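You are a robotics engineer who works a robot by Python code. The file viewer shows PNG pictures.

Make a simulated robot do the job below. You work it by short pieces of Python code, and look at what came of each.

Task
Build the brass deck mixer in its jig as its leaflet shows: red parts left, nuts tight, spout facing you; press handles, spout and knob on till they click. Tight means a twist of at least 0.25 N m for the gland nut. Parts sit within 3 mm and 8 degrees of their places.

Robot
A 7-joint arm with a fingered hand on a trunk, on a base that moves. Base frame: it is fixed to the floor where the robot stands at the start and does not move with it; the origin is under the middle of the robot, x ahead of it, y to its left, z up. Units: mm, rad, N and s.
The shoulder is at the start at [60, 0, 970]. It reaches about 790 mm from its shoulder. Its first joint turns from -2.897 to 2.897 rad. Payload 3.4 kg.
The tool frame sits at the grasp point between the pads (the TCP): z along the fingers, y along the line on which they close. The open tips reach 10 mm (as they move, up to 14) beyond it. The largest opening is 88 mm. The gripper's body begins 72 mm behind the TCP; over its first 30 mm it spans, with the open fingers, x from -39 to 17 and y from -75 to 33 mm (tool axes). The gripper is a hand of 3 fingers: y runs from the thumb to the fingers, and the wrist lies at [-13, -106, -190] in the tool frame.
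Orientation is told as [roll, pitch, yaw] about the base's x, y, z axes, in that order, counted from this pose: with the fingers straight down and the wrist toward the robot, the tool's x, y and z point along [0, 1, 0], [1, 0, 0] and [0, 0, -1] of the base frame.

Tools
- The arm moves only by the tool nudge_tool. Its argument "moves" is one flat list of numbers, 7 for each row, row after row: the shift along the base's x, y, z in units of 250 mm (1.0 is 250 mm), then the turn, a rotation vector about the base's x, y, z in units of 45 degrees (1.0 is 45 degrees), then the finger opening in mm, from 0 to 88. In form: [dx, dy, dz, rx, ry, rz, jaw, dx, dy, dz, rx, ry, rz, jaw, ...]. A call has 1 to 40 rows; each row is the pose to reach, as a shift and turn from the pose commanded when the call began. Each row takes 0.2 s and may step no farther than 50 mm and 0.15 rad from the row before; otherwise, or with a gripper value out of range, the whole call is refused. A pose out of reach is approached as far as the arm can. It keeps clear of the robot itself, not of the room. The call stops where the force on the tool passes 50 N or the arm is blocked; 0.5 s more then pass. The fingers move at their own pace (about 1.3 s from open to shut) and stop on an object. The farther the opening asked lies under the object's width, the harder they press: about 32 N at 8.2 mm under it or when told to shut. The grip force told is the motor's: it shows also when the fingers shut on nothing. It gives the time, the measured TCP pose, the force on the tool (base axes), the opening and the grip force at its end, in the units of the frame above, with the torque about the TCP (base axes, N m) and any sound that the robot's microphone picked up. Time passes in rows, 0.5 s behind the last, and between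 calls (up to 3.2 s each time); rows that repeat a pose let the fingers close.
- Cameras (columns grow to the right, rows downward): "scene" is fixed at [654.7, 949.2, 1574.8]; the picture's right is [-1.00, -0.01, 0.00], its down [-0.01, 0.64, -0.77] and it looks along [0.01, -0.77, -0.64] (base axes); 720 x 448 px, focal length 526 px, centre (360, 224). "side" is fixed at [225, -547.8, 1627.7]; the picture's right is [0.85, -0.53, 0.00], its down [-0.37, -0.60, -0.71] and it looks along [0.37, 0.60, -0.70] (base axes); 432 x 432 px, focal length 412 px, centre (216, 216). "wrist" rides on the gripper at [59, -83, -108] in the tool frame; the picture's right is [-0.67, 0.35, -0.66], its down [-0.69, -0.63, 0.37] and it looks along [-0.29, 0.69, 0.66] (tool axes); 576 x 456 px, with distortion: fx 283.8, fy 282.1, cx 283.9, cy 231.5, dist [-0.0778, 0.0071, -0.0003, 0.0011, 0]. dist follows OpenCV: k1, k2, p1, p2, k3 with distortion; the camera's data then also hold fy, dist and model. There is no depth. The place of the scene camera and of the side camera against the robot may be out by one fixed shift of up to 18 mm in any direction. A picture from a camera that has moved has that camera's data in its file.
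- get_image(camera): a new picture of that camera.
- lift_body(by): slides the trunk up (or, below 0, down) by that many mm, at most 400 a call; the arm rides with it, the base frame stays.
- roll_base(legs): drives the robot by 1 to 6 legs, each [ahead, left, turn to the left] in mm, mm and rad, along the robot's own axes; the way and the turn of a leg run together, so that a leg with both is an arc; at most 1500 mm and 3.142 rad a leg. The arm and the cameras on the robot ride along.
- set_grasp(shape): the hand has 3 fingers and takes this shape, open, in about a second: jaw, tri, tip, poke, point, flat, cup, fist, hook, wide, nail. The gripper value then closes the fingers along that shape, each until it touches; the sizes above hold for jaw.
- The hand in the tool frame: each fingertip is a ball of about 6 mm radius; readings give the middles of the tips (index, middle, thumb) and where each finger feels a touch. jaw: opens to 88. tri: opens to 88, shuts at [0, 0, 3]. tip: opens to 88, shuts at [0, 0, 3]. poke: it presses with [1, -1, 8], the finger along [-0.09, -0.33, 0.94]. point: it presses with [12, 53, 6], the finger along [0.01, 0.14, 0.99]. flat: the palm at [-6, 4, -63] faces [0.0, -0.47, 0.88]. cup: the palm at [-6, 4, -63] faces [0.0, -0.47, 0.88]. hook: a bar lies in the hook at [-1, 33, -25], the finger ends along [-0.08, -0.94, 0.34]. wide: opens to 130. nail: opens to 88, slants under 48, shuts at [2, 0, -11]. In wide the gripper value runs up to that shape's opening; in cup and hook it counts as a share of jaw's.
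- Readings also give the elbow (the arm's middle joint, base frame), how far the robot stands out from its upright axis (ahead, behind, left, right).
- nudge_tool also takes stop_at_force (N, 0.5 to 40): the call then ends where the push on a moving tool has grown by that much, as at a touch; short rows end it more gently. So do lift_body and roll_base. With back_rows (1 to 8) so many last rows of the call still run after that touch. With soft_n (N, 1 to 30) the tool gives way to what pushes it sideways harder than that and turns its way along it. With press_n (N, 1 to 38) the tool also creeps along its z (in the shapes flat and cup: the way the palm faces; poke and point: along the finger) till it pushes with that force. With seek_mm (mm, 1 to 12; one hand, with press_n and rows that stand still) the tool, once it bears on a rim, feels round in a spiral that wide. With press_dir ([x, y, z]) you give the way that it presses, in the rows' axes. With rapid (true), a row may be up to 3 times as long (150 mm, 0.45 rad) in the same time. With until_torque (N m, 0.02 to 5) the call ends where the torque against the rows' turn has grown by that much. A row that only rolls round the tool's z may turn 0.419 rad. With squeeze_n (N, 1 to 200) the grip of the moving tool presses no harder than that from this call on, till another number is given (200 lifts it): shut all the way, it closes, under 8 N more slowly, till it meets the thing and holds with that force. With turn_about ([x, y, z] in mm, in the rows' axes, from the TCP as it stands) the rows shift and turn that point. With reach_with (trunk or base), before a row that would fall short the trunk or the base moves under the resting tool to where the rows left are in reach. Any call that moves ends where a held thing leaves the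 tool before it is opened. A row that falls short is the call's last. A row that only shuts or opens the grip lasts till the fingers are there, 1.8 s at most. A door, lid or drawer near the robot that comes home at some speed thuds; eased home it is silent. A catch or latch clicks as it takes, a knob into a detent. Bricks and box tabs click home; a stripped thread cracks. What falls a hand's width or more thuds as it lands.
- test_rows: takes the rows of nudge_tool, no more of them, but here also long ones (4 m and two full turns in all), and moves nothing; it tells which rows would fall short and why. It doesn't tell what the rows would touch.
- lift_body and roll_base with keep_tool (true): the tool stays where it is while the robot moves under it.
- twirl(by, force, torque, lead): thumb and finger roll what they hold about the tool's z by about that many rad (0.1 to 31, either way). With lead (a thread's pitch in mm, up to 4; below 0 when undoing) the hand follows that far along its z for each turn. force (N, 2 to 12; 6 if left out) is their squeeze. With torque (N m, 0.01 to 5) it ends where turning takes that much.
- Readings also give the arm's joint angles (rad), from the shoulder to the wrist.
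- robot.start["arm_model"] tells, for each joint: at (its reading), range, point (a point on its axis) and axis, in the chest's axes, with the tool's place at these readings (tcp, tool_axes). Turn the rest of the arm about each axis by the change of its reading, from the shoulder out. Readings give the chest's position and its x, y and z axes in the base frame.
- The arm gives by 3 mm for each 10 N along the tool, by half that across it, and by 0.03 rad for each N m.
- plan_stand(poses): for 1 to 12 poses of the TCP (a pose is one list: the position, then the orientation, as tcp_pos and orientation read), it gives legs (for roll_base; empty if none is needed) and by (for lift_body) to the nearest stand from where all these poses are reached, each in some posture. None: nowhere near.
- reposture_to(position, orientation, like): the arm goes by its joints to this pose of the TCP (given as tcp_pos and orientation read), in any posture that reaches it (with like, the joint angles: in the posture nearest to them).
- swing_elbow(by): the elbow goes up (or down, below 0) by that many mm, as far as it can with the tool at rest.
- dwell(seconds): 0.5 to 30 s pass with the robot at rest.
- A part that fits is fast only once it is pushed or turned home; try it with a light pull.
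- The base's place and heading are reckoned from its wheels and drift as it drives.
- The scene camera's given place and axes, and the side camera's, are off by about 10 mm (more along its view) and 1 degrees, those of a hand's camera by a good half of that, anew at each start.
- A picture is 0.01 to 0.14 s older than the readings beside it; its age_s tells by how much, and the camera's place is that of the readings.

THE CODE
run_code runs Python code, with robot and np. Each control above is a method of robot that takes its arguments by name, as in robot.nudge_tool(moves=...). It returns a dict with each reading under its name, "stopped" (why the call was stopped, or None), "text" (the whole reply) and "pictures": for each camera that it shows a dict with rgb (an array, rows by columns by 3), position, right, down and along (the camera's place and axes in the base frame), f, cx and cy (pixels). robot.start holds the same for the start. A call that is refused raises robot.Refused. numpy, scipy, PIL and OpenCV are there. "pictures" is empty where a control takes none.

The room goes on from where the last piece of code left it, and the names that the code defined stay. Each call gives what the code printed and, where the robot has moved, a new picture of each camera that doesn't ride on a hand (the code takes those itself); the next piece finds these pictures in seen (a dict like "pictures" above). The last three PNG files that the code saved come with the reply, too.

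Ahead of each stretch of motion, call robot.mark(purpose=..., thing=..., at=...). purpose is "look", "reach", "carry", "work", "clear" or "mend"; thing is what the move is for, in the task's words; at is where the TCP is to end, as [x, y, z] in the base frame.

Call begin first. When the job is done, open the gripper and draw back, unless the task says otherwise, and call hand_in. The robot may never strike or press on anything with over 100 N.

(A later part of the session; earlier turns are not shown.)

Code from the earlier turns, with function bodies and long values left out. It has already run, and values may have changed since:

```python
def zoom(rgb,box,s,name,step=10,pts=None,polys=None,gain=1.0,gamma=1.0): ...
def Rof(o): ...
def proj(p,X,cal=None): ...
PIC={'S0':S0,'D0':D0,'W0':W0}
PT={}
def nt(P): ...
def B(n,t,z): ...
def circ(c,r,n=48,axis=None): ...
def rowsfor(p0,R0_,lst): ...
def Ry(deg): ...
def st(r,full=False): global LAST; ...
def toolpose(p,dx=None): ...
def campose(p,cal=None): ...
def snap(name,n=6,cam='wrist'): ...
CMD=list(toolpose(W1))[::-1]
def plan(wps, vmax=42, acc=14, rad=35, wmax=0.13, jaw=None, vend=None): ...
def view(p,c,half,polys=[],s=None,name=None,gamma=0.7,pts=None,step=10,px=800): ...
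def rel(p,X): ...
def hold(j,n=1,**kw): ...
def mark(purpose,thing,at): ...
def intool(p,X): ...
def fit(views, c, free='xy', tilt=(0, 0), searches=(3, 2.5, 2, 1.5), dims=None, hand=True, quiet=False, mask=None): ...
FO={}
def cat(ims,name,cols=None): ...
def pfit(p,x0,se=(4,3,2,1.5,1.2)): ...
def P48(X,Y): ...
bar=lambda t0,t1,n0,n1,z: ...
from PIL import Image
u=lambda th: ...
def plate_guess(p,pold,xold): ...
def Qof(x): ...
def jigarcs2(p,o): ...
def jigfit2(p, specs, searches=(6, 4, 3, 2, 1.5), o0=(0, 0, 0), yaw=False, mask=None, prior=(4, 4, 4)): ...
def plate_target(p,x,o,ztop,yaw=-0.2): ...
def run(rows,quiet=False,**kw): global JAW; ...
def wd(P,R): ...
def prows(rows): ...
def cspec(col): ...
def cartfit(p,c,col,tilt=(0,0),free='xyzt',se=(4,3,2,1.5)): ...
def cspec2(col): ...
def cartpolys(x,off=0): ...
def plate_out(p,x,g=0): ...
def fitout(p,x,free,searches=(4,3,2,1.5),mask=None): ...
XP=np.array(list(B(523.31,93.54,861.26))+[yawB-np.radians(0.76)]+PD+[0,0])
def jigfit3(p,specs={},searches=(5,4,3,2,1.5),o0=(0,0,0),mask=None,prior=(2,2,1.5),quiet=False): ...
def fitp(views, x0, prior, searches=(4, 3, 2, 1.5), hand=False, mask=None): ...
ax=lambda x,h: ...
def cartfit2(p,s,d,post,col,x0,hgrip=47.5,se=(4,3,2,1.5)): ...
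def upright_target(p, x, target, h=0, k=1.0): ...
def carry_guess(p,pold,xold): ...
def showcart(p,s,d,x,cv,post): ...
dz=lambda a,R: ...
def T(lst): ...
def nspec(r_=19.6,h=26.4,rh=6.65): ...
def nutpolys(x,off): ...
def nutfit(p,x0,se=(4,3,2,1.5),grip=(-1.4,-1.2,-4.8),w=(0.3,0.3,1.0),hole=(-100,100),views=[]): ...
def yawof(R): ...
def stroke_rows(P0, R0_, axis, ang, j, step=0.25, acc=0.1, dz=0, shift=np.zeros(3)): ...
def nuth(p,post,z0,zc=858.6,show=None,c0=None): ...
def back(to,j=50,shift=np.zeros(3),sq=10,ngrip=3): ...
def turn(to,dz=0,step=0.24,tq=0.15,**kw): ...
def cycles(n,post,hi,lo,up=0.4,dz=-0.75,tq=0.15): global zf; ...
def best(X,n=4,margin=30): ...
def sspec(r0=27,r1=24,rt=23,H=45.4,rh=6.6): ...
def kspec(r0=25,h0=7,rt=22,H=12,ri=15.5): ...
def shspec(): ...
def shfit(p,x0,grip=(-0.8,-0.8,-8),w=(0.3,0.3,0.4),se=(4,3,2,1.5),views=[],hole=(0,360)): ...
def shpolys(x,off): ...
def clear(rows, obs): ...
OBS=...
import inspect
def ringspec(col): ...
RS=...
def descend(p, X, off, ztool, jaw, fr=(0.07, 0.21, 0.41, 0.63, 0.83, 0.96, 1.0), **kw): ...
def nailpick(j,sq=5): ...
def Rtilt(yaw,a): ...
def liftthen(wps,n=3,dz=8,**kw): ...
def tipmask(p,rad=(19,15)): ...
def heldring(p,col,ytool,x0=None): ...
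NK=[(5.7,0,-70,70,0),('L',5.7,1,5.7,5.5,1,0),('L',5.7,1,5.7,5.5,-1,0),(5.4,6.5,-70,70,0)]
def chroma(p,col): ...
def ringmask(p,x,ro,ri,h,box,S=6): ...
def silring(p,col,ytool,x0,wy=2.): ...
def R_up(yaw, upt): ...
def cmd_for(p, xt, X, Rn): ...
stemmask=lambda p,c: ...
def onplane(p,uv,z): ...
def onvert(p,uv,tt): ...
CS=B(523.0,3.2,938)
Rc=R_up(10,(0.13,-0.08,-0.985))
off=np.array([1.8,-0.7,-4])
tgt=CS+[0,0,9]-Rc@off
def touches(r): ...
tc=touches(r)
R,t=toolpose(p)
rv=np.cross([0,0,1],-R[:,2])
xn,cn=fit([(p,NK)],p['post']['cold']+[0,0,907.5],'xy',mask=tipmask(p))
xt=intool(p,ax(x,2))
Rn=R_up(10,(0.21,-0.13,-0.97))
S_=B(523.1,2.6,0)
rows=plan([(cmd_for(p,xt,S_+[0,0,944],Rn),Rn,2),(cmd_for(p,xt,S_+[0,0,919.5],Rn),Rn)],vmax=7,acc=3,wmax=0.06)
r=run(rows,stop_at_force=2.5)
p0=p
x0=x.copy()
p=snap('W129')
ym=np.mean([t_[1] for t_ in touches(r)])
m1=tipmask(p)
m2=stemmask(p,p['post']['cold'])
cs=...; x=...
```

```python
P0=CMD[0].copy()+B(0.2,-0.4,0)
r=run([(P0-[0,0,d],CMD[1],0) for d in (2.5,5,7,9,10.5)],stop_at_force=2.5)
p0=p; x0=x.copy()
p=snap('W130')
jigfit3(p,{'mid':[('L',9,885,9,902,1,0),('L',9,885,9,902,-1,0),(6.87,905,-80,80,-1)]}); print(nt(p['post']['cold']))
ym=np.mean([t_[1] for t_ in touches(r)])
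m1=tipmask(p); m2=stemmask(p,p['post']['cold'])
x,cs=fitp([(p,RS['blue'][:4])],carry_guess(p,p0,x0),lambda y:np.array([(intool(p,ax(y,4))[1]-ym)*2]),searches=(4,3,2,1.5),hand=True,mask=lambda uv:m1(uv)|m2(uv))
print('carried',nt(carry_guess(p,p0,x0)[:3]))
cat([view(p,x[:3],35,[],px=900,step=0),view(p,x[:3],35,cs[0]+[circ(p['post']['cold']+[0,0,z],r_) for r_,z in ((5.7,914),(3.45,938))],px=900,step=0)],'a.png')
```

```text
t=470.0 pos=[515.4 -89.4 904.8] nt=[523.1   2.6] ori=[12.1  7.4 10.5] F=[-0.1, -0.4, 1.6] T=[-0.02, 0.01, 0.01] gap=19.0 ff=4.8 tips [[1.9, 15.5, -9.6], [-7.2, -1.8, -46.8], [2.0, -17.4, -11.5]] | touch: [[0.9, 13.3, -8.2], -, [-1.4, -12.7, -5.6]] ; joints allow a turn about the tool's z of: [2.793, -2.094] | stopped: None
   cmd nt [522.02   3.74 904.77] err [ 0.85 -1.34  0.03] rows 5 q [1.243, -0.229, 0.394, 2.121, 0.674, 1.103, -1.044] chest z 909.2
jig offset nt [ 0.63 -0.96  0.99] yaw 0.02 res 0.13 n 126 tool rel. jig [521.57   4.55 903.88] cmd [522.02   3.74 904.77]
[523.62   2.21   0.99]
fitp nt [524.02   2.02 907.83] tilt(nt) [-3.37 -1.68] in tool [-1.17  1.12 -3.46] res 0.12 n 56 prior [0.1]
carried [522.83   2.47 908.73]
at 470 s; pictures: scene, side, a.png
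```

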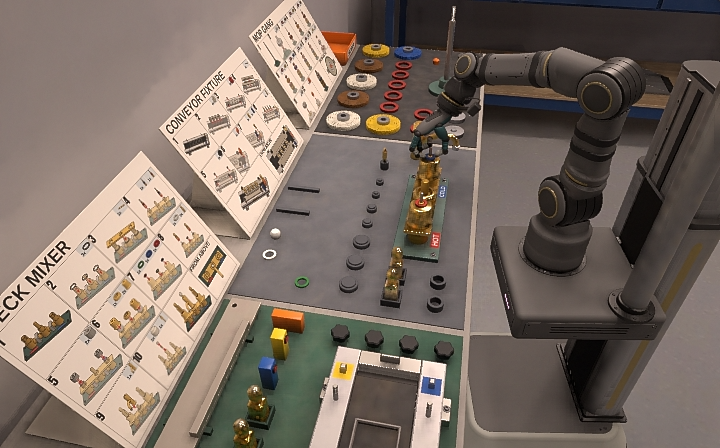

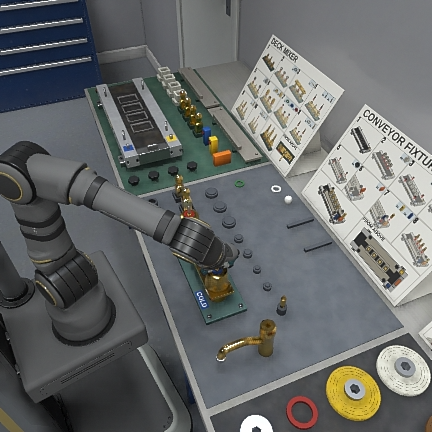

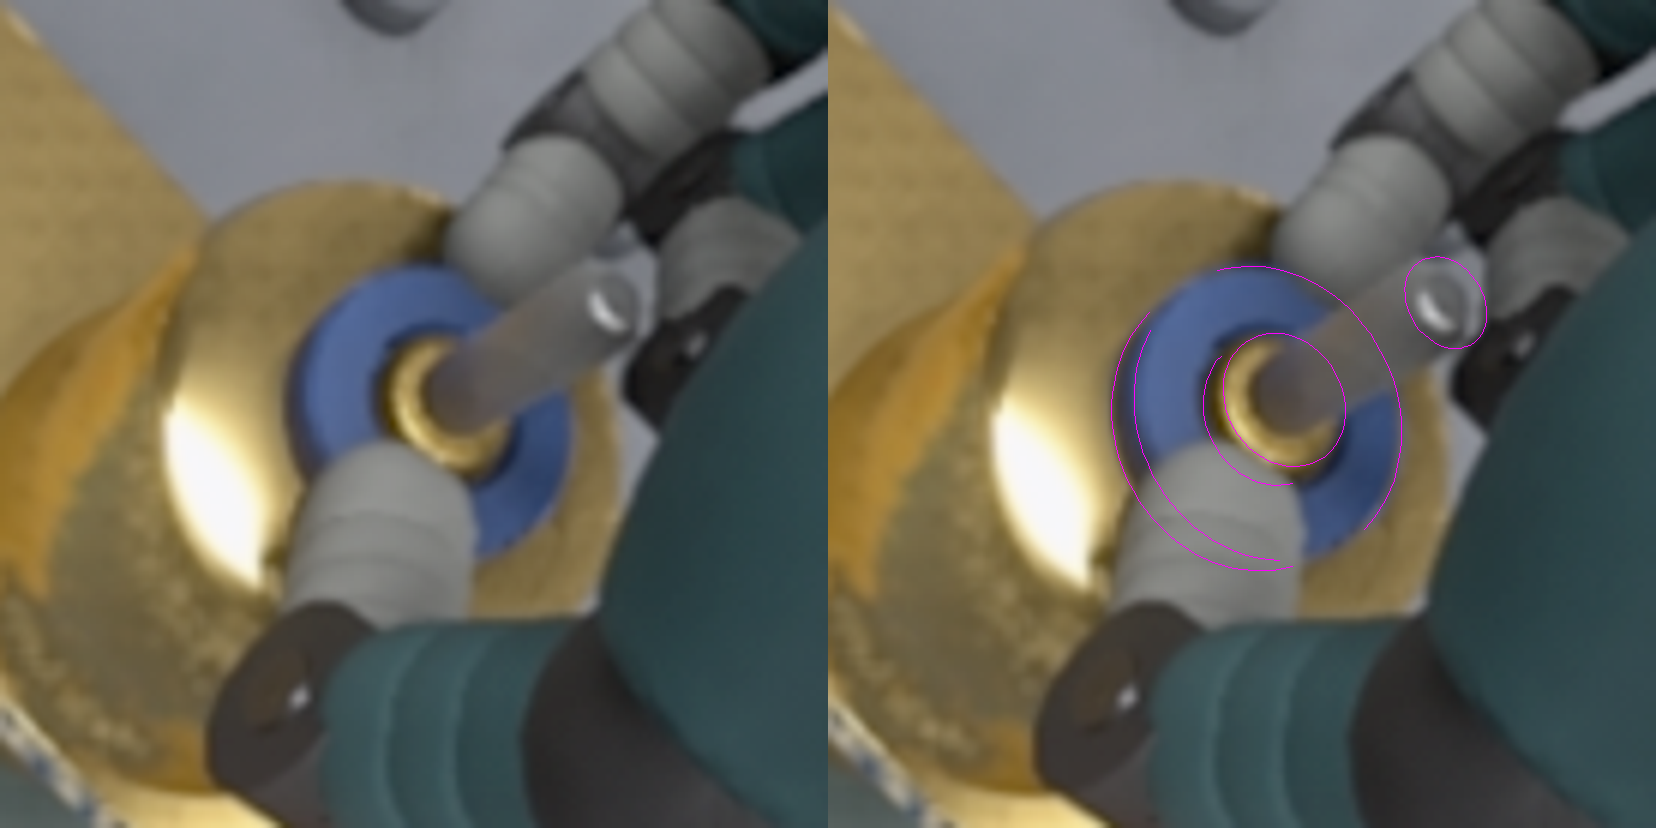

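```python
mark('clear','blue ring',CMD[0]+[0,0,55])
r=hold(39,1)
p=snap('W131')
GR=B(739.5,352.3,803.6); Rg=Ry(26)
hov=GR-Rg@np.array([1.3,-0.5,0])+[0,0,11]
P0=CMD[0].copy()
rows=plan([(P0+[0,0,58],R_up(10,(0.16,-0.08,-1)),20),(B(640,180,950),Ry(19),80),(hov+B(-6,-9,24),Rg,20),(hov,Rg)],jaw=39)
clear(rows,{k:OBS[k] for k in ['hotstem','h1','h2']})
mark('reach','green ring',GR)
r=run(rows)
p1=p
p=snap('W132')
x,cs=fit([(p,ringspec('green'))],GR,'xy',dims=(14.7,9.45,3),searches=(5,4,3,2,1.5),mask=tipmask(p))
x2,cs2=fit([(p,RS['green'])],x[:3],'xyz',mask=tipmask(p))
cat([view(p1,B(523.3,2.5,910),30,px=600,step=0),view(p,x[:3],30,cs[0],px=600,step=0)],'a.png')
```

```text
t=471.7 pos=[515.7 -88.6 904.5] nt=[523.2   3.4] ori=[12.1  7.6 10.5] F=[0.3, -0.3, -0.3] T=[0.0, 0.01, 0.0] gap=41.8 ff=0.0 tips [[-0.1, 26.1, -10.7], [-8.3, -3.3, -39.3], [-0.9, -26.0, -11.3]] | mean force: [-0.43, 0.11, 1.56] ; touch: [[0.4, 23.3, -5.8], -, -] ; joints allow a turn about the tool's z of: [2.793, -2.094] | stopped: None
   cmd nt [522.02   3.74 904.77] err [ 1.15 -0.54 -0.27] rows 1 q [1.243, -0.229, 0.396, 2.122, 0.674, 1.1, -1.044] chest z 909.1
   clearance hotstem 54 (6, array([ 20., -40.,  10.]))
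   clearance h1 53 (14, array([  74., -100.,  -97.]))
   clearance h2 72 (10, array([ 20., -57., -22.]))
t=475.7 pos=[790.  213.1 814.6] nt=[740.2 348.6] ori=[-0.4  0.3 25.5] F=[-0.2, 0.3, -1.1] T=[0.02, 0.02, 0.0] gap=41.0 ff=0.0 tips [[1.4, 26.7, -11.0], [-8.3, -3.3, -39.3], [-0.9, -26.0, -11.3]] | joints allow a turn about the tool's z of: [1.396, -1.222] | stopped: None
   cmd nt [740.52 351.35 814.6 ] err [-0.74 -2.63  0.  ] rows 15 q [0.253, 0.714, 0.726, 1.41, -0.771, 0.595, 0.447] chest z 909.7
fit nt [739.01 351.41 803.6 ]  in tool [ 2.54 -0.6  10.39] dims [14.78  9.42  2.84] res 0.13 n 178
fit nt [738.72 351.48 803.83]  in tool [ 2.73 -0.83 10.17]  res 0.13 n 175
at 476 s; pictures: scene, side, a.png
```

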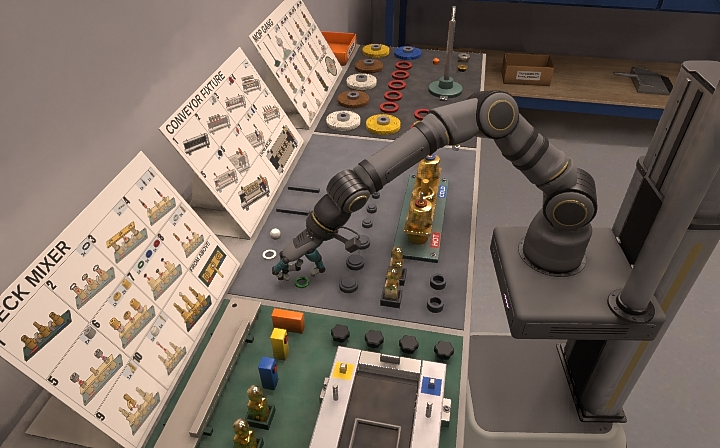

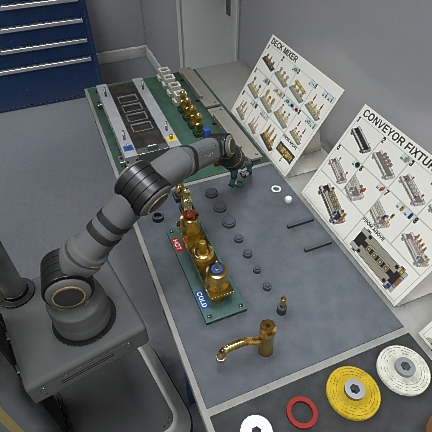

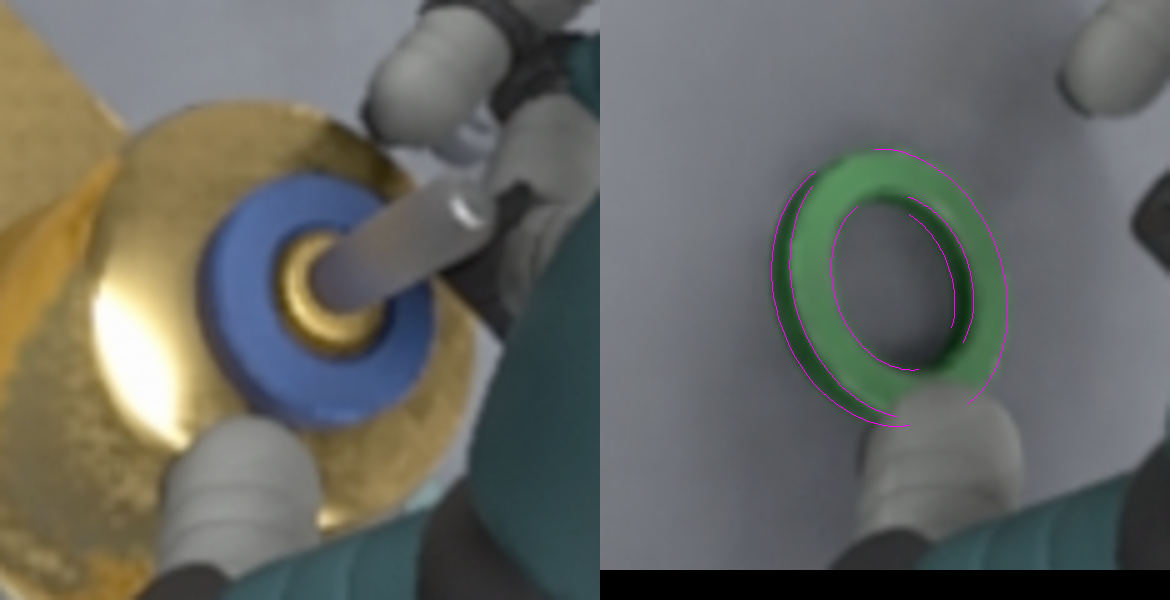

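```python
P0=CMD[0].copy()
r=run([(P0-[0,0,d],CMD[1],39) for d in (4,8,10.3)])
p=snap('W133'); x,cs=fit([(p,RS['green'])],x[:3],'xy',searches=(4,3,2,1.5),mask=tipmask(p))
e=intool(p,x[:3])
CMD[0]=CMD[0]+CMD[1][:,0]*(e[0]-1.3)*0.8+CMD[1][:,1]*(e[1]+0.3)*0.6
r=hold(39,5,press_n=3)
p=snap('W134'); x,cs=fit([(p,RS['green'])],x[:3],'xyz',searches=(4,3,2,1.5),mask=tipmask(p))
cat([view(p,x[:3],35,cs[0],px=700,step=0)],'a.png')
```

```text
t=476.7 pos=[789.8 214.2 804.3] nt=[739.9 349.7] ori=[-0.4  0.3 25.5] F=[0.1, -0.7, -0.9] T=[0.03, 0.02, -0.03] gap=41.0 ff=0.1 tips [[1.4, 26.7, -11.0], [-8.3, -3.3, -39.3], [-0.9, -26.0, -11.3]] | joints allow a turn about the tool's z of: [1.396, -1.222] | stopped: None
   cmd nt [740.52 351.35 804.3 ] err [-0.94 -1.53 -0.  ] rows 3 q [0.243, 0.721, 0.707, 1.428, -0.784, 0.569, 0.464] chest z 909.7
fit nt [739.55 351.44 803.6 ]  in tool [1.59 0.4  0.83]  res 0.13 n 175
t=478.3 pos=[790.6 213.7 798.8] nt=[740.7 349.3] ori=[-0.4  0.2 25.5] F=[1.2, 0.7, 2.4] T=[0.01, -0.04, 0.01] gap=40.7 ff=0.0 tips [[1.4, 26.7, -11.0], [-8.3, -3.3, -39.3], [-0.9, -26.0, -11.3]] | mean force: [0.11, 0.15, 0.45] ; touch: [[3.9, 23.9, -5.2], -, -] ; joints allow a turn about the tool's z of: [1.396, -1.222] | stopped: None
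   cmd nt [740.73 349.33 798.8 ] err [0. 0. 0.] rows 5 q [0.237, 0.726, 0.695, 1.433, -0.792, 0.552, 0.475] chest z 909.7
fit nt [739.75 351.11 803.74]  in tool [ 1.52 -0.09 -5.4 ]  res 0.14 n 174
at 478 s; pictures: scene, side, a.png
```

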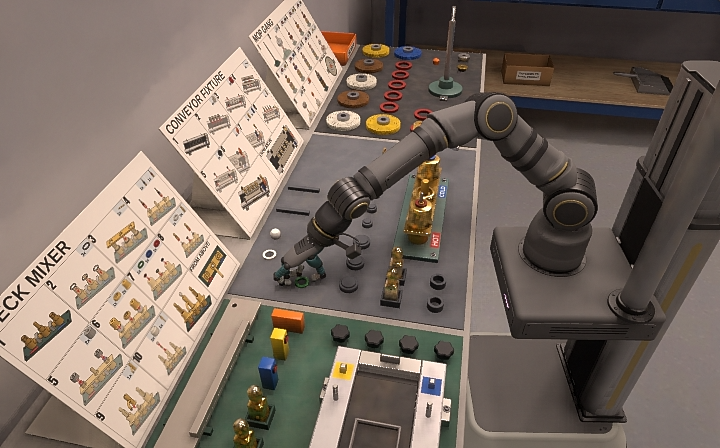

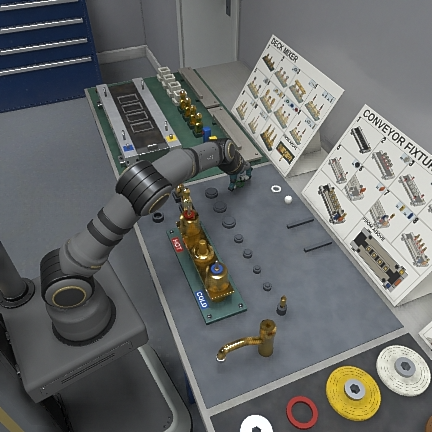

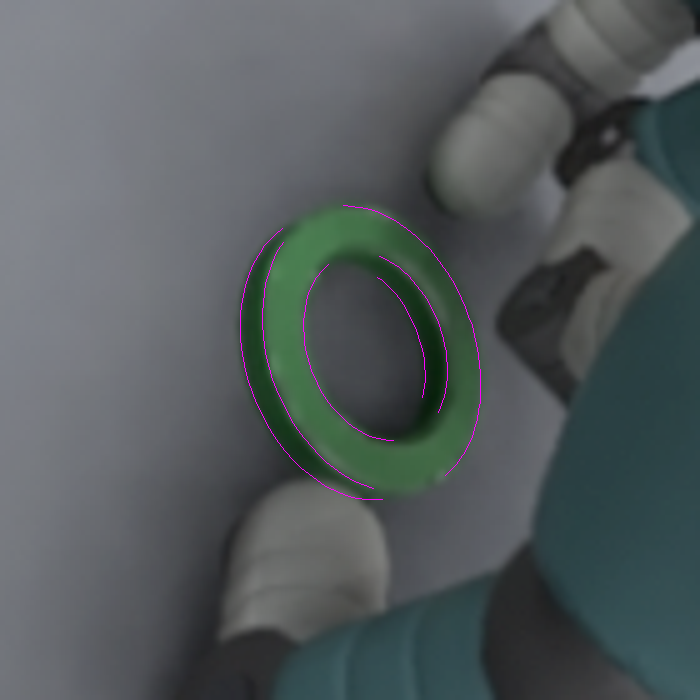

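```python
r=hold(0,1,press_n=3,squeeze_n=5)
MS=B(523.3,93.2,905)
if 22<r['finger_gap']<30 and len(touches(r))>=2:
    Rm=R_up(26,(0.05,-0.10,-0.99)); off=np.array([1.3,-0.5,-4.3])
    tgt=MS+[0,0,11]-Rm@off
    rows=liftthen([(CMD[0]+B(-8,-10,70),CMD[1],30),(B(610,160,945),R_up(26,(0.03,-0.06,-1)),50),(tgt+B(14,7,12),Rm,14),(tgt,Rm)],vmax=38,acc=10)
    clear(rows,{k:OBS[k] for k in ['hotstem','hotsh','h1','h2','coldstem']}); prows(rows[-7:])
p=snap('W135')
x,cs=fit([(p,RS['green'])],x[:3],'xyzt',searches=(4,3,2,1.5),mask=tipmask(p))
cat([view(p,x[:3],35,cs[0],px=700,step=0)],'a.png')
```

```text
t=479.8 pos=[790.2 213.3 798.5] nt=[740.4 348.9] ori=[-0.4  0.3 25.5] F=[-0.9, -0.1, 1.7] T=[0.01, -0.01, -0.01] gap=25.3 ff=5.3 tips [[1.8, 16.8, -11.7], [-7.9, -2.2, -43.4], [1.2, -18.8, -11.5]] | touch: [[0.9, 14.6, -9.9], -, [1.2, -15.4, -8.1]] ; joints allow a turn about the tool's z of: [1.396, -1.222] | stopped: None
   cmd nt [740.41 348.86 798.5 ] err [0. 0. 0.] rows 1 q [0.237, 0.726, 0.695, 1.435, -0.791, 0.553, 0.475] chest z 909.7
   clearance hotstem 41 (12, array([ 20., -40.,  10.]))
   clearance hotsh 31 (12, array([ 20., -40.,  10.]))
   clearance h1 50 (0, array([  74., -100.,  -97.]))
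   clearance h2 72 (0, array([  42., -100.,  -97.]))
   clearance coldstem 51 (16, array([-24., -40., -22.]))
[633.8 194.9 930. ] yaw 26.0 j 0 wd 334
[612.6 167.7 937.5] yaw 26.1 j 0 wd 314
[588.2 142.3 937.5] yaw 26.1 j 0 wd 293
[562.6 120.1 931. ] yaw 26.1 j 0 wd 272
[542.5 103.4 924.5] yaw 26.1 j 0 wd 259
[529.3  95.  916.3] yaw 26.1 j 0 wd 248
[523.8  92.3 911.6] yaw 26.1 j 0 wd 243
fit nt [738.63 351.15 804.39] tilt(nt) [ 0.49 -0.5 ] in tool [ 2.3  -0.56 -6.37]  res 0.12 n 126
at 480 s; pictures: scene, side, a.png
```

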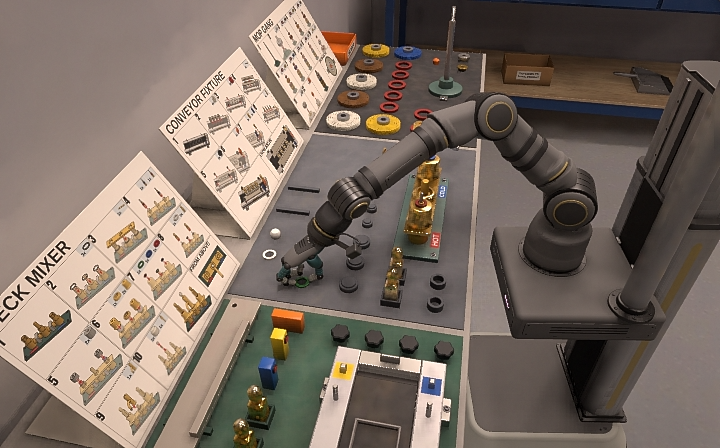

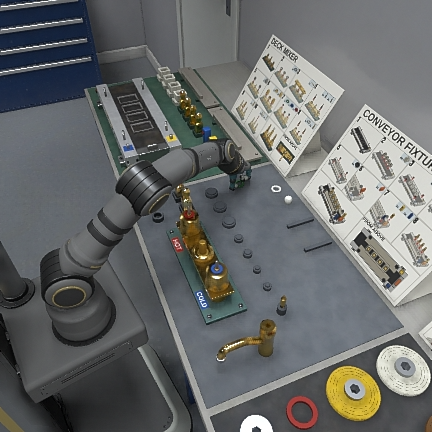

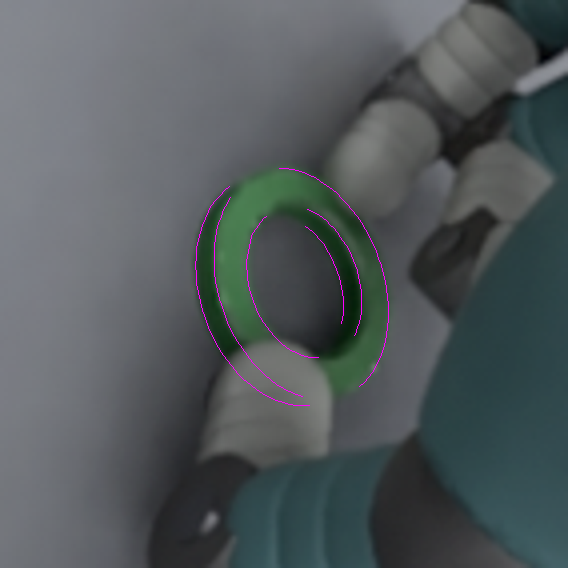

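```python
mark('carry','green ring',MS+[0,0,-20])
r=run(rows)
p=snap('W136')
tc=touches(r); ym=np.mean([t_[1] for t_ in tc]); print(ym)
R,t=toolpose(p); rv=np.cross([0,0,1],-R[:,2])
xs,cs,Cc=silring(p,'green',ym,np.array(list(t+R@off)+list(rv[:2])))
x,cs=fitp([(p,RS['green'])],xs,lambda y:np.array([(intool(p,ax(y,3))[1]-ym)*2]),searches=(3,2,1.5),hand=True,mask=tipmask(p))
jigfit3(p,{}); print(nt(p['post']['mid']))
cat([Image.fromarray(p['rgb']),view(p,x[:3]-[0,0,14],40,cs[0]+[circ(p['post']['mid']+[0,0,z],r_) for r_,z in ((6.87,905),(9,902),(9,869.7),(14.7,869.7))],px=900,step=0)],'a.png')
```

```text
t=483.3 pos=[623.1  50.2 936. ] nt=[604.6 158.9] ori=[ 1.6  3.9 25.9] F=[0.0, 0.2, 0.9] T=[0.01, 0.08, 0.0] gap=10.1 ff=0.1 tips [[2.7, 9.1, -9.7], [-6.7, -2.8, -39.6], [2.1, -12.2, -11.6]] | joints allow a turn about the tool's z of: [2.443, -1.92] ; heard: thud ; stopped in row 15: the held thing left the tool; the commanded pose is now the measured one | stopped: stopped in row 15: the held thing left the tool; the commanded pose is now the measured one
   cmd nt [604.58 158.93 936.  ] err [0. 0. 0.] rows 17 q [1.321, -0.293, 0.984, 1.951, 0.705, 0.958, -0.86] chest z 910.0
numpy/_core/fromnumeric.py:3860: RuntimeWarning: Mean of empty slice.
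  return _methods._mean(a, axis=axis, dtype=dtype,
numpy/_core/_methods.py:144: RuntimeWarning: invalid value encountered in scalar divide
  ret = ret.dtype.type(ret / rcount)
nan
code197:10: RuntimeWarning: invalid value encountered in cast
  def C(r,z): return (((proj(p,x[:3]+np.stack([r*np.cos(an),r*np.sin(an),0*an+z],1)@Q.T)-box[:2]+0.5)*S-0.5)*16).astype(np.int32)
sil cost [np.float64(nan), np.float64(nan), np.float64(nan), np.float64(nan), np.float64(nan)] nt [nan nan nan] tilt(nt) [nan nan] bottom in tool [nan nan nan] top [nan nan nan] axis in tool [nan nan nan]
Traceback (most recent call last):
  File "code212", line 7, in <module>
    x,cs=fitp([(p,RS['green'])],xs,lambda y:np.array([(intool(p,ax(y,3))[1]-ym)*2]),searches=(3,2,1.5),hand=True,mask=tipmask(p))
         ~~~~^^^^^^^^^^^^^^^^^^^^^^^^^^^^^^^^^^^^^^^^^^^^^^^^^^^^^^^^^^^^^^^^^^^^^^^^^^^^^^^^^^^^^^^^^^^^^^^^^^^^^^^^^^^^^^^^^^^^
  File "code121", line 40, in fitp
    s=least_squares(res,x,x_scale=[1,1,1,0.02,0.02]); x=s.x
ValueError: Initial guess is outside of provided bounds
at 483 s; pictures: scene, side
```

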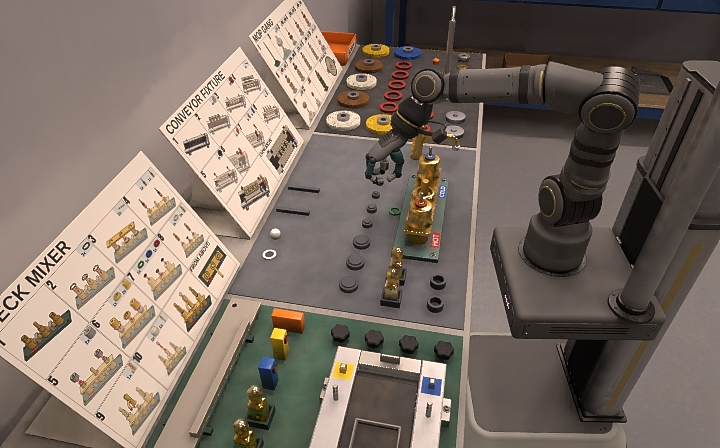

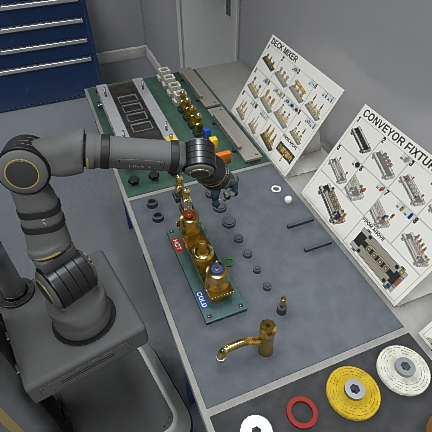

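```python
sS=snap('S16',cam='scene'); sD=snap('D16',cam='side')
cat([Image.fromarray(p['rgb']),zoom(sS['rgb'],(350,170,450,250),6,None),zoom(sD['rgb'],(190,225,270,305),6,None)],'a.png')
g=onplane(sS,(395,211),805); print(nt(g)); print(nt(onplane(sD,(229,263),805))); print(proj(p,g)); print(FO)
```

```text
[586.58  89.01 805.  ]
[588.92  82.87 805.  ]
[203.23 399.46]
{('hot', 'scene'): array([-0.04,  0.64,  0.  ]), ('hot', 'side'): array([-0.68, -1.42,  0.  ]), ('cold', 'scene'): array([-0.26,  0.38,  0.  ]), ('cold', 'side'): array([ 0.01, -0.84,  0.  ])}
at 483 s; pictures: a.png
```

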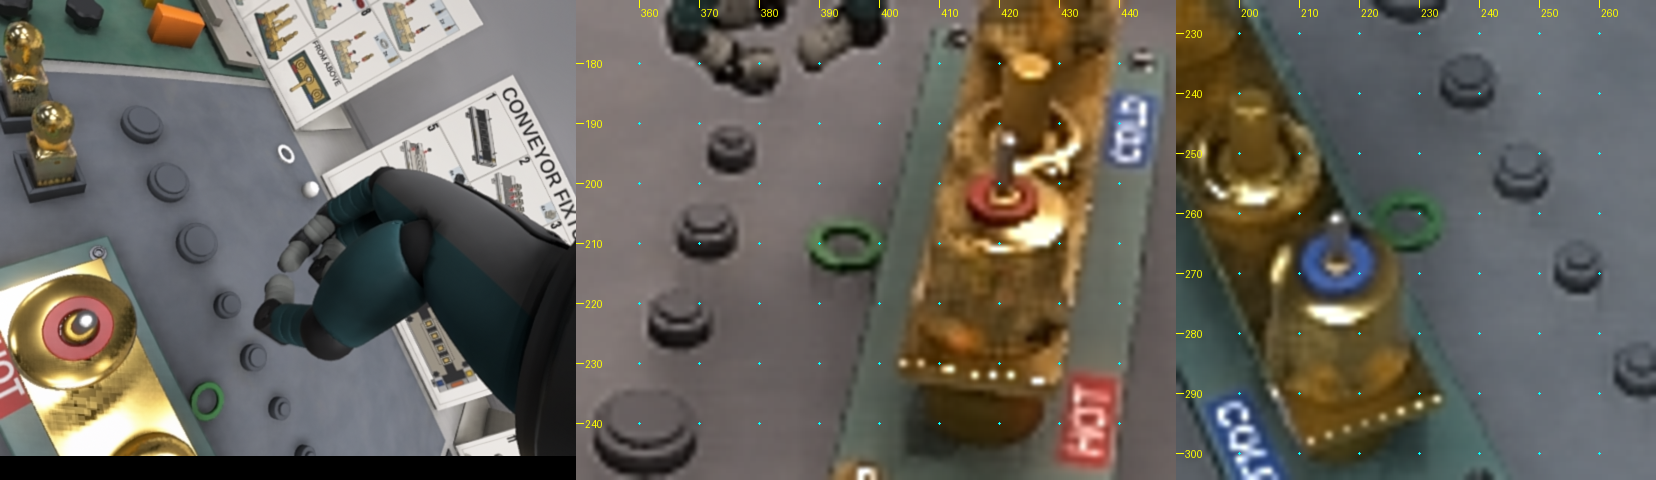

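```python
p=PIC['W136']
jigfit3(p,{})
x,cs=fit([(p,RS['green'])],B(588,86,803.6),'xy',searches=(5,4,3,2,1.5))
G2=x[:3].copy()
xs_,cs_=fit([(sS,[RS['green'][0],RS['green'][1]]),(sD,[RS['green'][0],RS['green'][1]])],G2,'xy',searches=(4,3,2))
for k in ['shb','scb','shf','scf','ph1','ph2','ph3','seal3','seal2']: print(k,nt(PT[k]))
edge=lambda n_,z:np.array([B(n_,t_,z) for t_ in np.linspace(40,240,20)])
im=view(p,G2,60,cs[0]+[(edge(568,817),(255,255,0)),(edge(573,817),(0,255,255)),(edge(550,861.3),(255,0,0))],px=800,step=0)
im2=view(sS,G2,70,cs_[0]+[(edge(568,817),(255,255,0)),(edge(573,817),(0,255,255))],px=800,step=0)
cat([im,im2],'a.png'); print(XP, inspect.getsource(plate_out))
```

```text
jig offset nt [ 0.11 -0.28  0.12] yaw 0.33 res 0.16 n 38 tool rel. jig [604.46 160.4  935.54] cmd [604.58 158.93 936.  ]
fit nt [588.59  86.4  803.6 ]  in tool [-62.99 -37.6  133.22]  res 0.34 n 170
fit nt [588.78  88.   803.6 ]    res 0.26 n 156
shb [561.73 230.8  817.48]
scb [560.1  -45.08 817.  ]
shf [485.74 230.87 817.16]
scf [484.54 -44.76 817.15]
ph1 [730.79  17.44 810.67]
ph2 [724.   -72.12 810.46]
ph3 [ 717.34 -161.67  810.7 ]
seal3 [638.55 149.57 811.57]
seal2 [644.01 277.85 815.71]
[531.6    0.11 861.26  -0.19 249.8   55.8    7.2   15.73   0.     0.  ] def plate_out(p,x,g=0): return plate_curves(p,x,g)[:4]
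at 483 s; pictures: a.png
```

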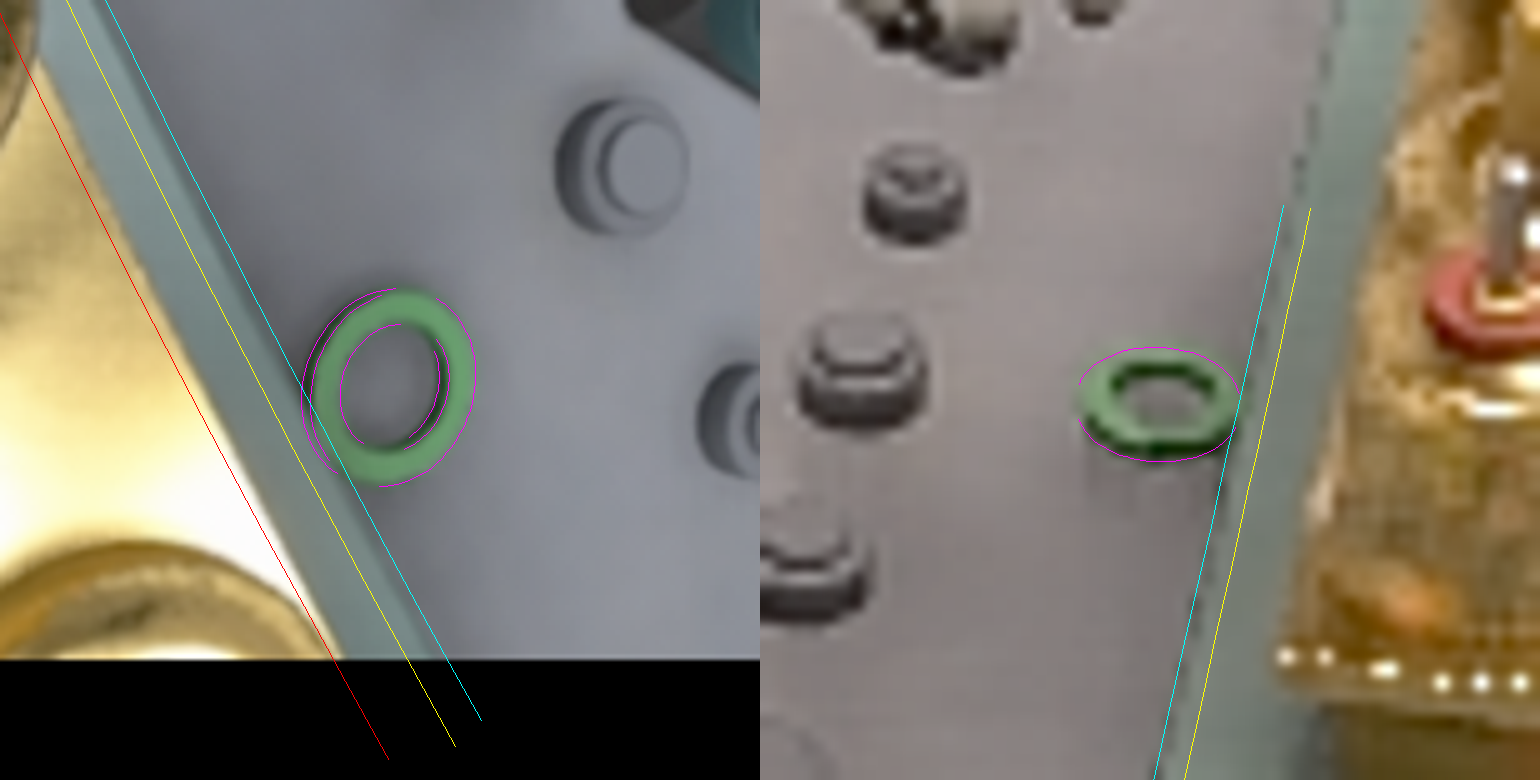

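```python
CMD[1]=Rof(LAST['orientation'])
G2=B(588.7,86.8,803.6)
Rg=R_up(-90,(-0.08,0,-1))
hov=G2-Rg@np.array([1.3,-0.3,14])
rows=plan([(B(603,118,925),R_up(-40,(-0.04,0,-1)),25),(hov+B(6,0,62),Rg,20),(hov+B(0,0,25),Rg)],jaw=39,vmax=30,acc=10,wmax=0.14)
prows(rows)
OBS['collar']=(523.3,93.2,25.5,875)
clear(rows+[(hov-[0,0,19],Rg,39)],{k:OBS[k] for k in ['hotstem','hotsh','coldstem','coldsh','spig','collar','h2']})
print(robot.test_rows(moves=rowsfor(CMD[0],CMD[1],rows+[(hov-[0,0,19],Rg,39)]))['text'].split('\nfingertips')[0])
```

```text
[604.5 157.5 935.6] yaw 23.6 j 39 wd 304
[604.4 154.2 934.7] yaw 18.3 j 39 wd 298
[604.2 149.4 933.4] yaw 10.6 j 39 wd 292
[604.  144.5 932.1] yaw 2.6 j 39 wd 288
[603.8 139.6 930.8] yaw -5.3 j 39 wd 286
[603.6 134.7 929.1] yaw -13.3 j 39 wd 287
[603.2 130.  927. ] yaw -21.2 j 39 wd 290
[602.8 125.3 924.6] yaw -29.2 j 39 wd 296
[602.3 120.8 921.8] yaw -37.1 j 39 wd 303
[601.6 115.6 917.7] yaw -45.0 j 39 wd 313
[600.6 110.  912.4] yaw -53.0 j 39 wd 325
[599.4 104.8 906. ] yaw -61.0 j 39 wd 338
[598.1  99.8 898.8] yaw -68.9 j 39 wd 350
[596.8  95.1 891.6] yaw -76.9 j 39 wd 364
[595.5  91.6 884.8] yaw -84.8 j 39 wd 377
[593.1  87.4 870.7] yaw -90.0 j 39 wd 384
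[589.9  86.5 851.1] yaw -90.0 j 39 wd 381
[588.5  86.5 842.7] yaw -90.0 j 39 wd 379
   clearance hotstem 30 (18, array([ -41. ,  -91.4, -125. ]))
   clearance hotsh 13 (18, array([ -41. ,  -79.2, -109. ]))
   clearance coldstem 44 (17, array([-24.,  62., -22.]))
   clearance coldsh 24 (17, array([-24.,  62., -22.]))
   clearance spig 26 (18, array([-39., -20., -72.]))
   clearance collar 9 (18, array([-39., -20., -72.]))
   clearance h2 100 (18, array([ -13. , -125.8, -150. ]))
every row is in reach
at 483 s; pictures: scene, side
```

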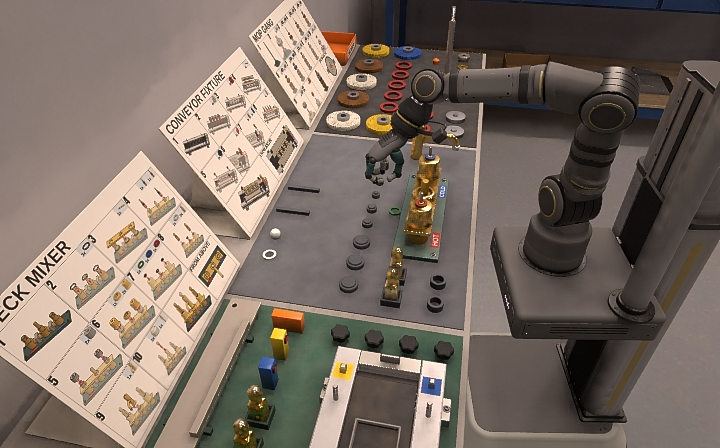

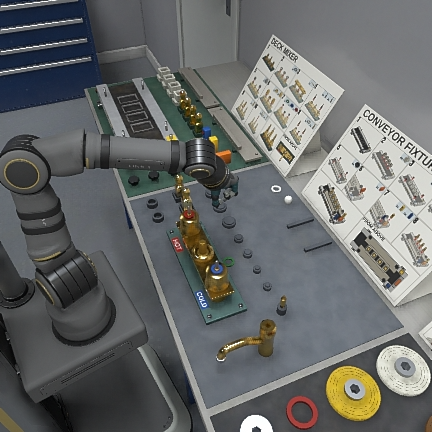

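```python
mark('mend','green ring',G2)
r=run(rows)
p=snap('W137')
x,cs=fit([(p,RS['green'])],G2,'xy',searches=(5,4,3,2,1.5),mask=tipmask(p))
x2,cs2=fit([(p,RS['green'])],x[:3],'xyz',mask=tipmask(p))
sS=snap('S17',cam='scene'); sD=snap('D17',cam='side')
cat([Image.fromarray(p['rgb']),view(p,x[:3],30,cs[0],px=456,step=0),zoom(sS['rgb'],(330,120,480,260),4,None,step=0),zoom(sD['rgb'],(150,170,290,310),4,None,step=0)],'a.png',2)
```

```text
t=487.6 pos=[596.4 -16.  845.2] nt=[589.9  89.1] ori=[ -4.6  -0.1 -90.3] F=[0.4, -0.7, -0.8] T=[-0.02, 0.02, -0.02] gap=38.0 ff=0.1 tips [[1.5, 25.1, -10.5], [-6.7, -2.8, -39.6], [1.1, -26.8, -11.4]] | joints allow a turn about the tool's z of: [1.571, -4.887] | stopped: None
   cmd nt [588.52  86.5  842.66] err [1.84 2.28 2.54] rows 18 q [1.988, -1.196, 1.422, 1.84, 0.569, 1.346, 1.068] chest z 910.2
fit nt [588.47  85.43 803.6 ]  in tool [ 2.75  4.06 41.23]  res 0.35 n 175
fit nt [588.82  85.95 804.54]  in tool [ 3.02  3.54 40.26]  res 0.41 n 179
at 488 s; pictures: scene, side, a.png
```

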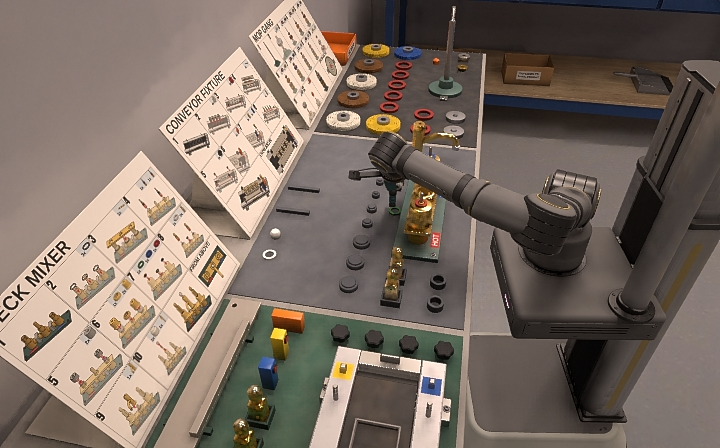

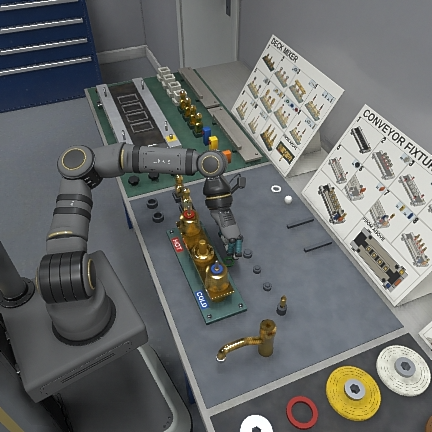

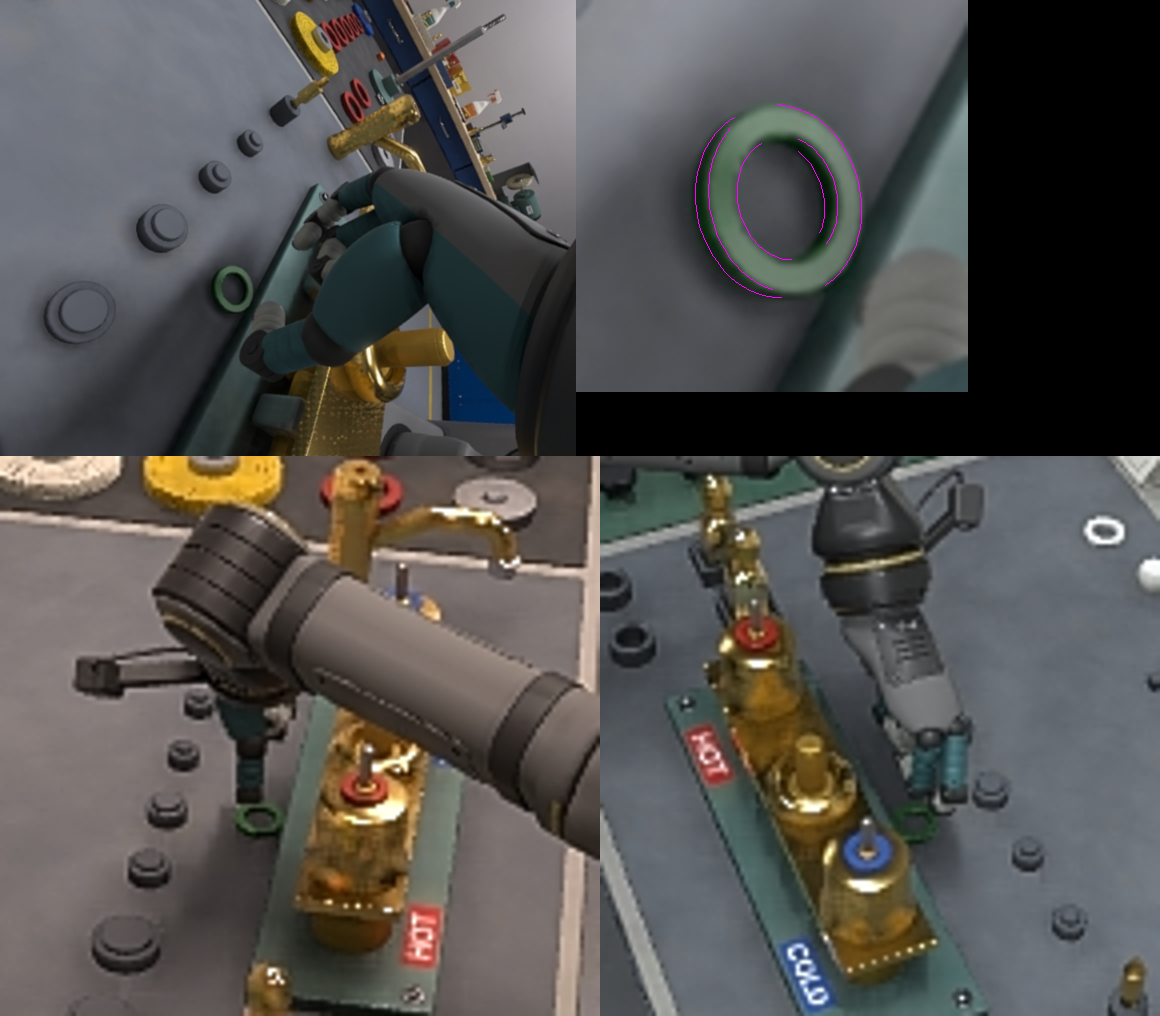

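```python
el=np.array(LAST['elbow']); R,t=toolpose(p); w=t+R@np.array([-13,-106,-190.]); print('elbow',nt(el),'wrist',nt(w))
S=B(523.6,183.2,938); w2=w-[0,0,46]; el2=el-[0,0,20]
f=np.clip((S-w2)@(el2-w2)/np.sum((el2-w2)**2),0,1); print('dist of forearm axis to stem top',np.linalg.norm(w2+f*(el2-w2)-S),f)
cat([view(sS,w+0.2*(el-w),130,[np.array([w,el]),circ(w,40)],px=800,step=0),view(sD,w+0.2*(el-w),130,[np.array([w,el]),circ(w,40)],px=800,step=0)],'a.png')
print(sS['f']/np.linalg.norm(w-campose(sS)[1]))
```

```text
elbow [ 308.36  326.27 1008.6 ] wrist [ 591.96  196.1  1035.05]
dist of forearm axis to stem top 64.93704749762588 0.18208723340165572
0.5149893507406438
at 488 s; pictures: a.png
```

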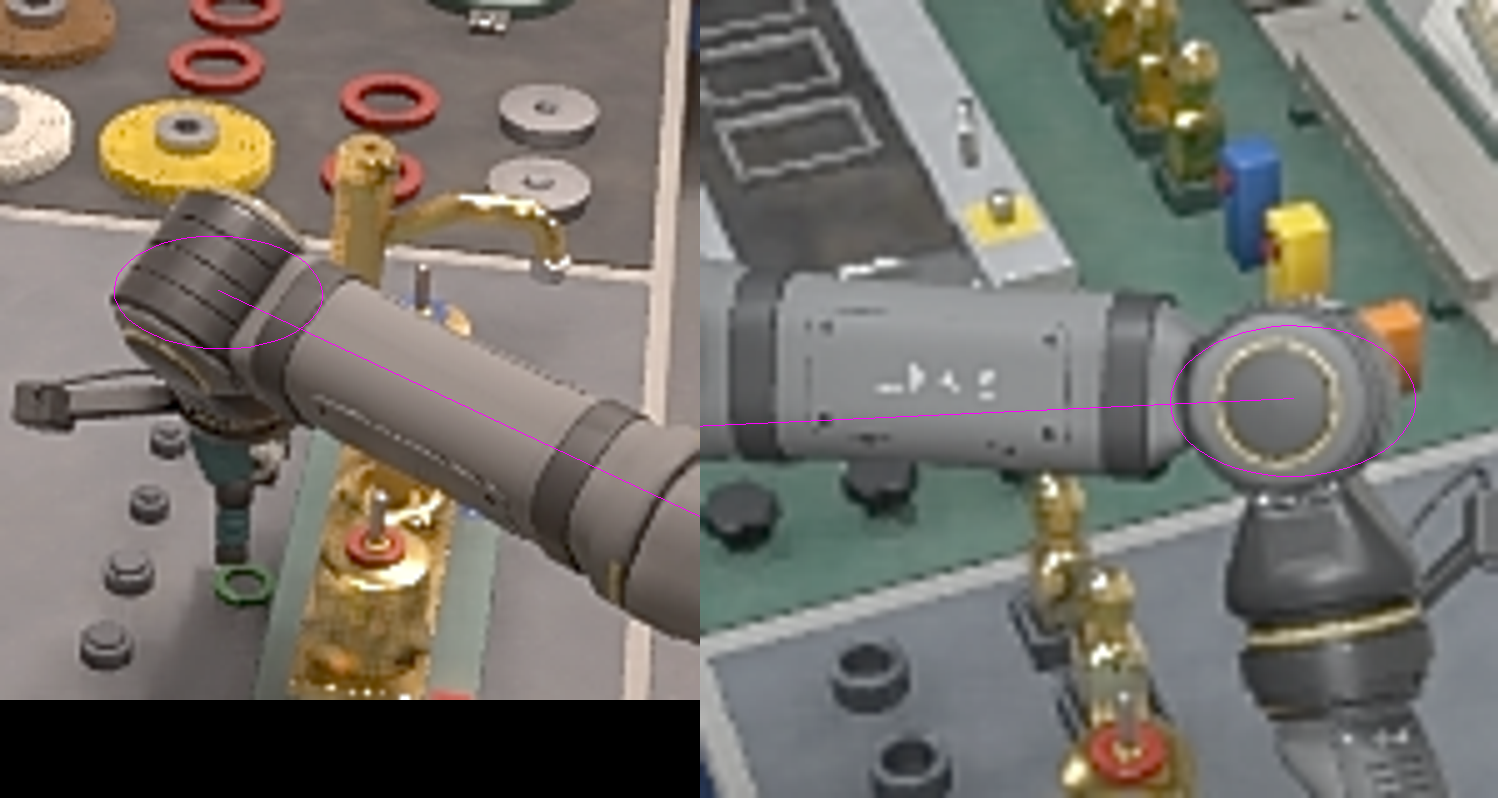

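```python
R,t=toolpose(p); err=np.array(LAST['tcp_pos'])-CMD[0]
tgt=rel(p,x[:3]-R@np.array([1.3,-0.3,0.7]))+0.5*err
P0=CMD[0].copy(); d=tgt-P0
r=run([(P0+np.array([d[0]*min(1,f*2),d[1]*min(1,f*2),d[2]*f]),CMD[1],39) for f in np.linspace(0,1,9)[1:]],stop_at_force=5)
p=snap('W138')
x,cs=fit([(p,RS['green'])],x[:3],'xy',searches=(5,4,3,2,1.5),mask=tipmask(p))
x2,cs2=fit([(p,RS['green'])],x[:3],'xyzt',mask=tipmask(p))
cat([view(p,x[:3],28,px=800,step=0),view(p,x[:3],28,cs2[0],px=800,step=0)],'a.png')
```

```text
t=489.8 pos=[594.8 -19.6 803.2] nt=[589.   85.2] ori=[ -4.6  -0.1 -90.3] F=[0.3, -0.7, -0.2] T=[-0.07, 0.02, 0.02] gap=38.0 ff=0.1 tips [[1.5, 25.1, -10.5], [-6.7, -2.8, -39.6], [1.1, -26.8, -11.4]] | joints allow a turn about the tool's z of: [1.92, -5.061] | stopped: None
   cmd nt [587.39  83.33 803.43] err [ 1.91  1.61 -0.23] rows 8 q [1.984, -1.189, 1.532, 1.901, 0.578, 1.236, 1.127] chest z 909.0
fit nt [589.34  85.44 803.6 ]  in tool [ 0.96  0.53 -0.37]  res 0.15 n 110
fit nt [590.54  87.27 805.7 ] tilt(nt) [-0.08 -0.72] in tool [ 1.97 -1.3  -2.57]  res 0.15 n 120
at 490 s; pictures: scene, side, a.png
```

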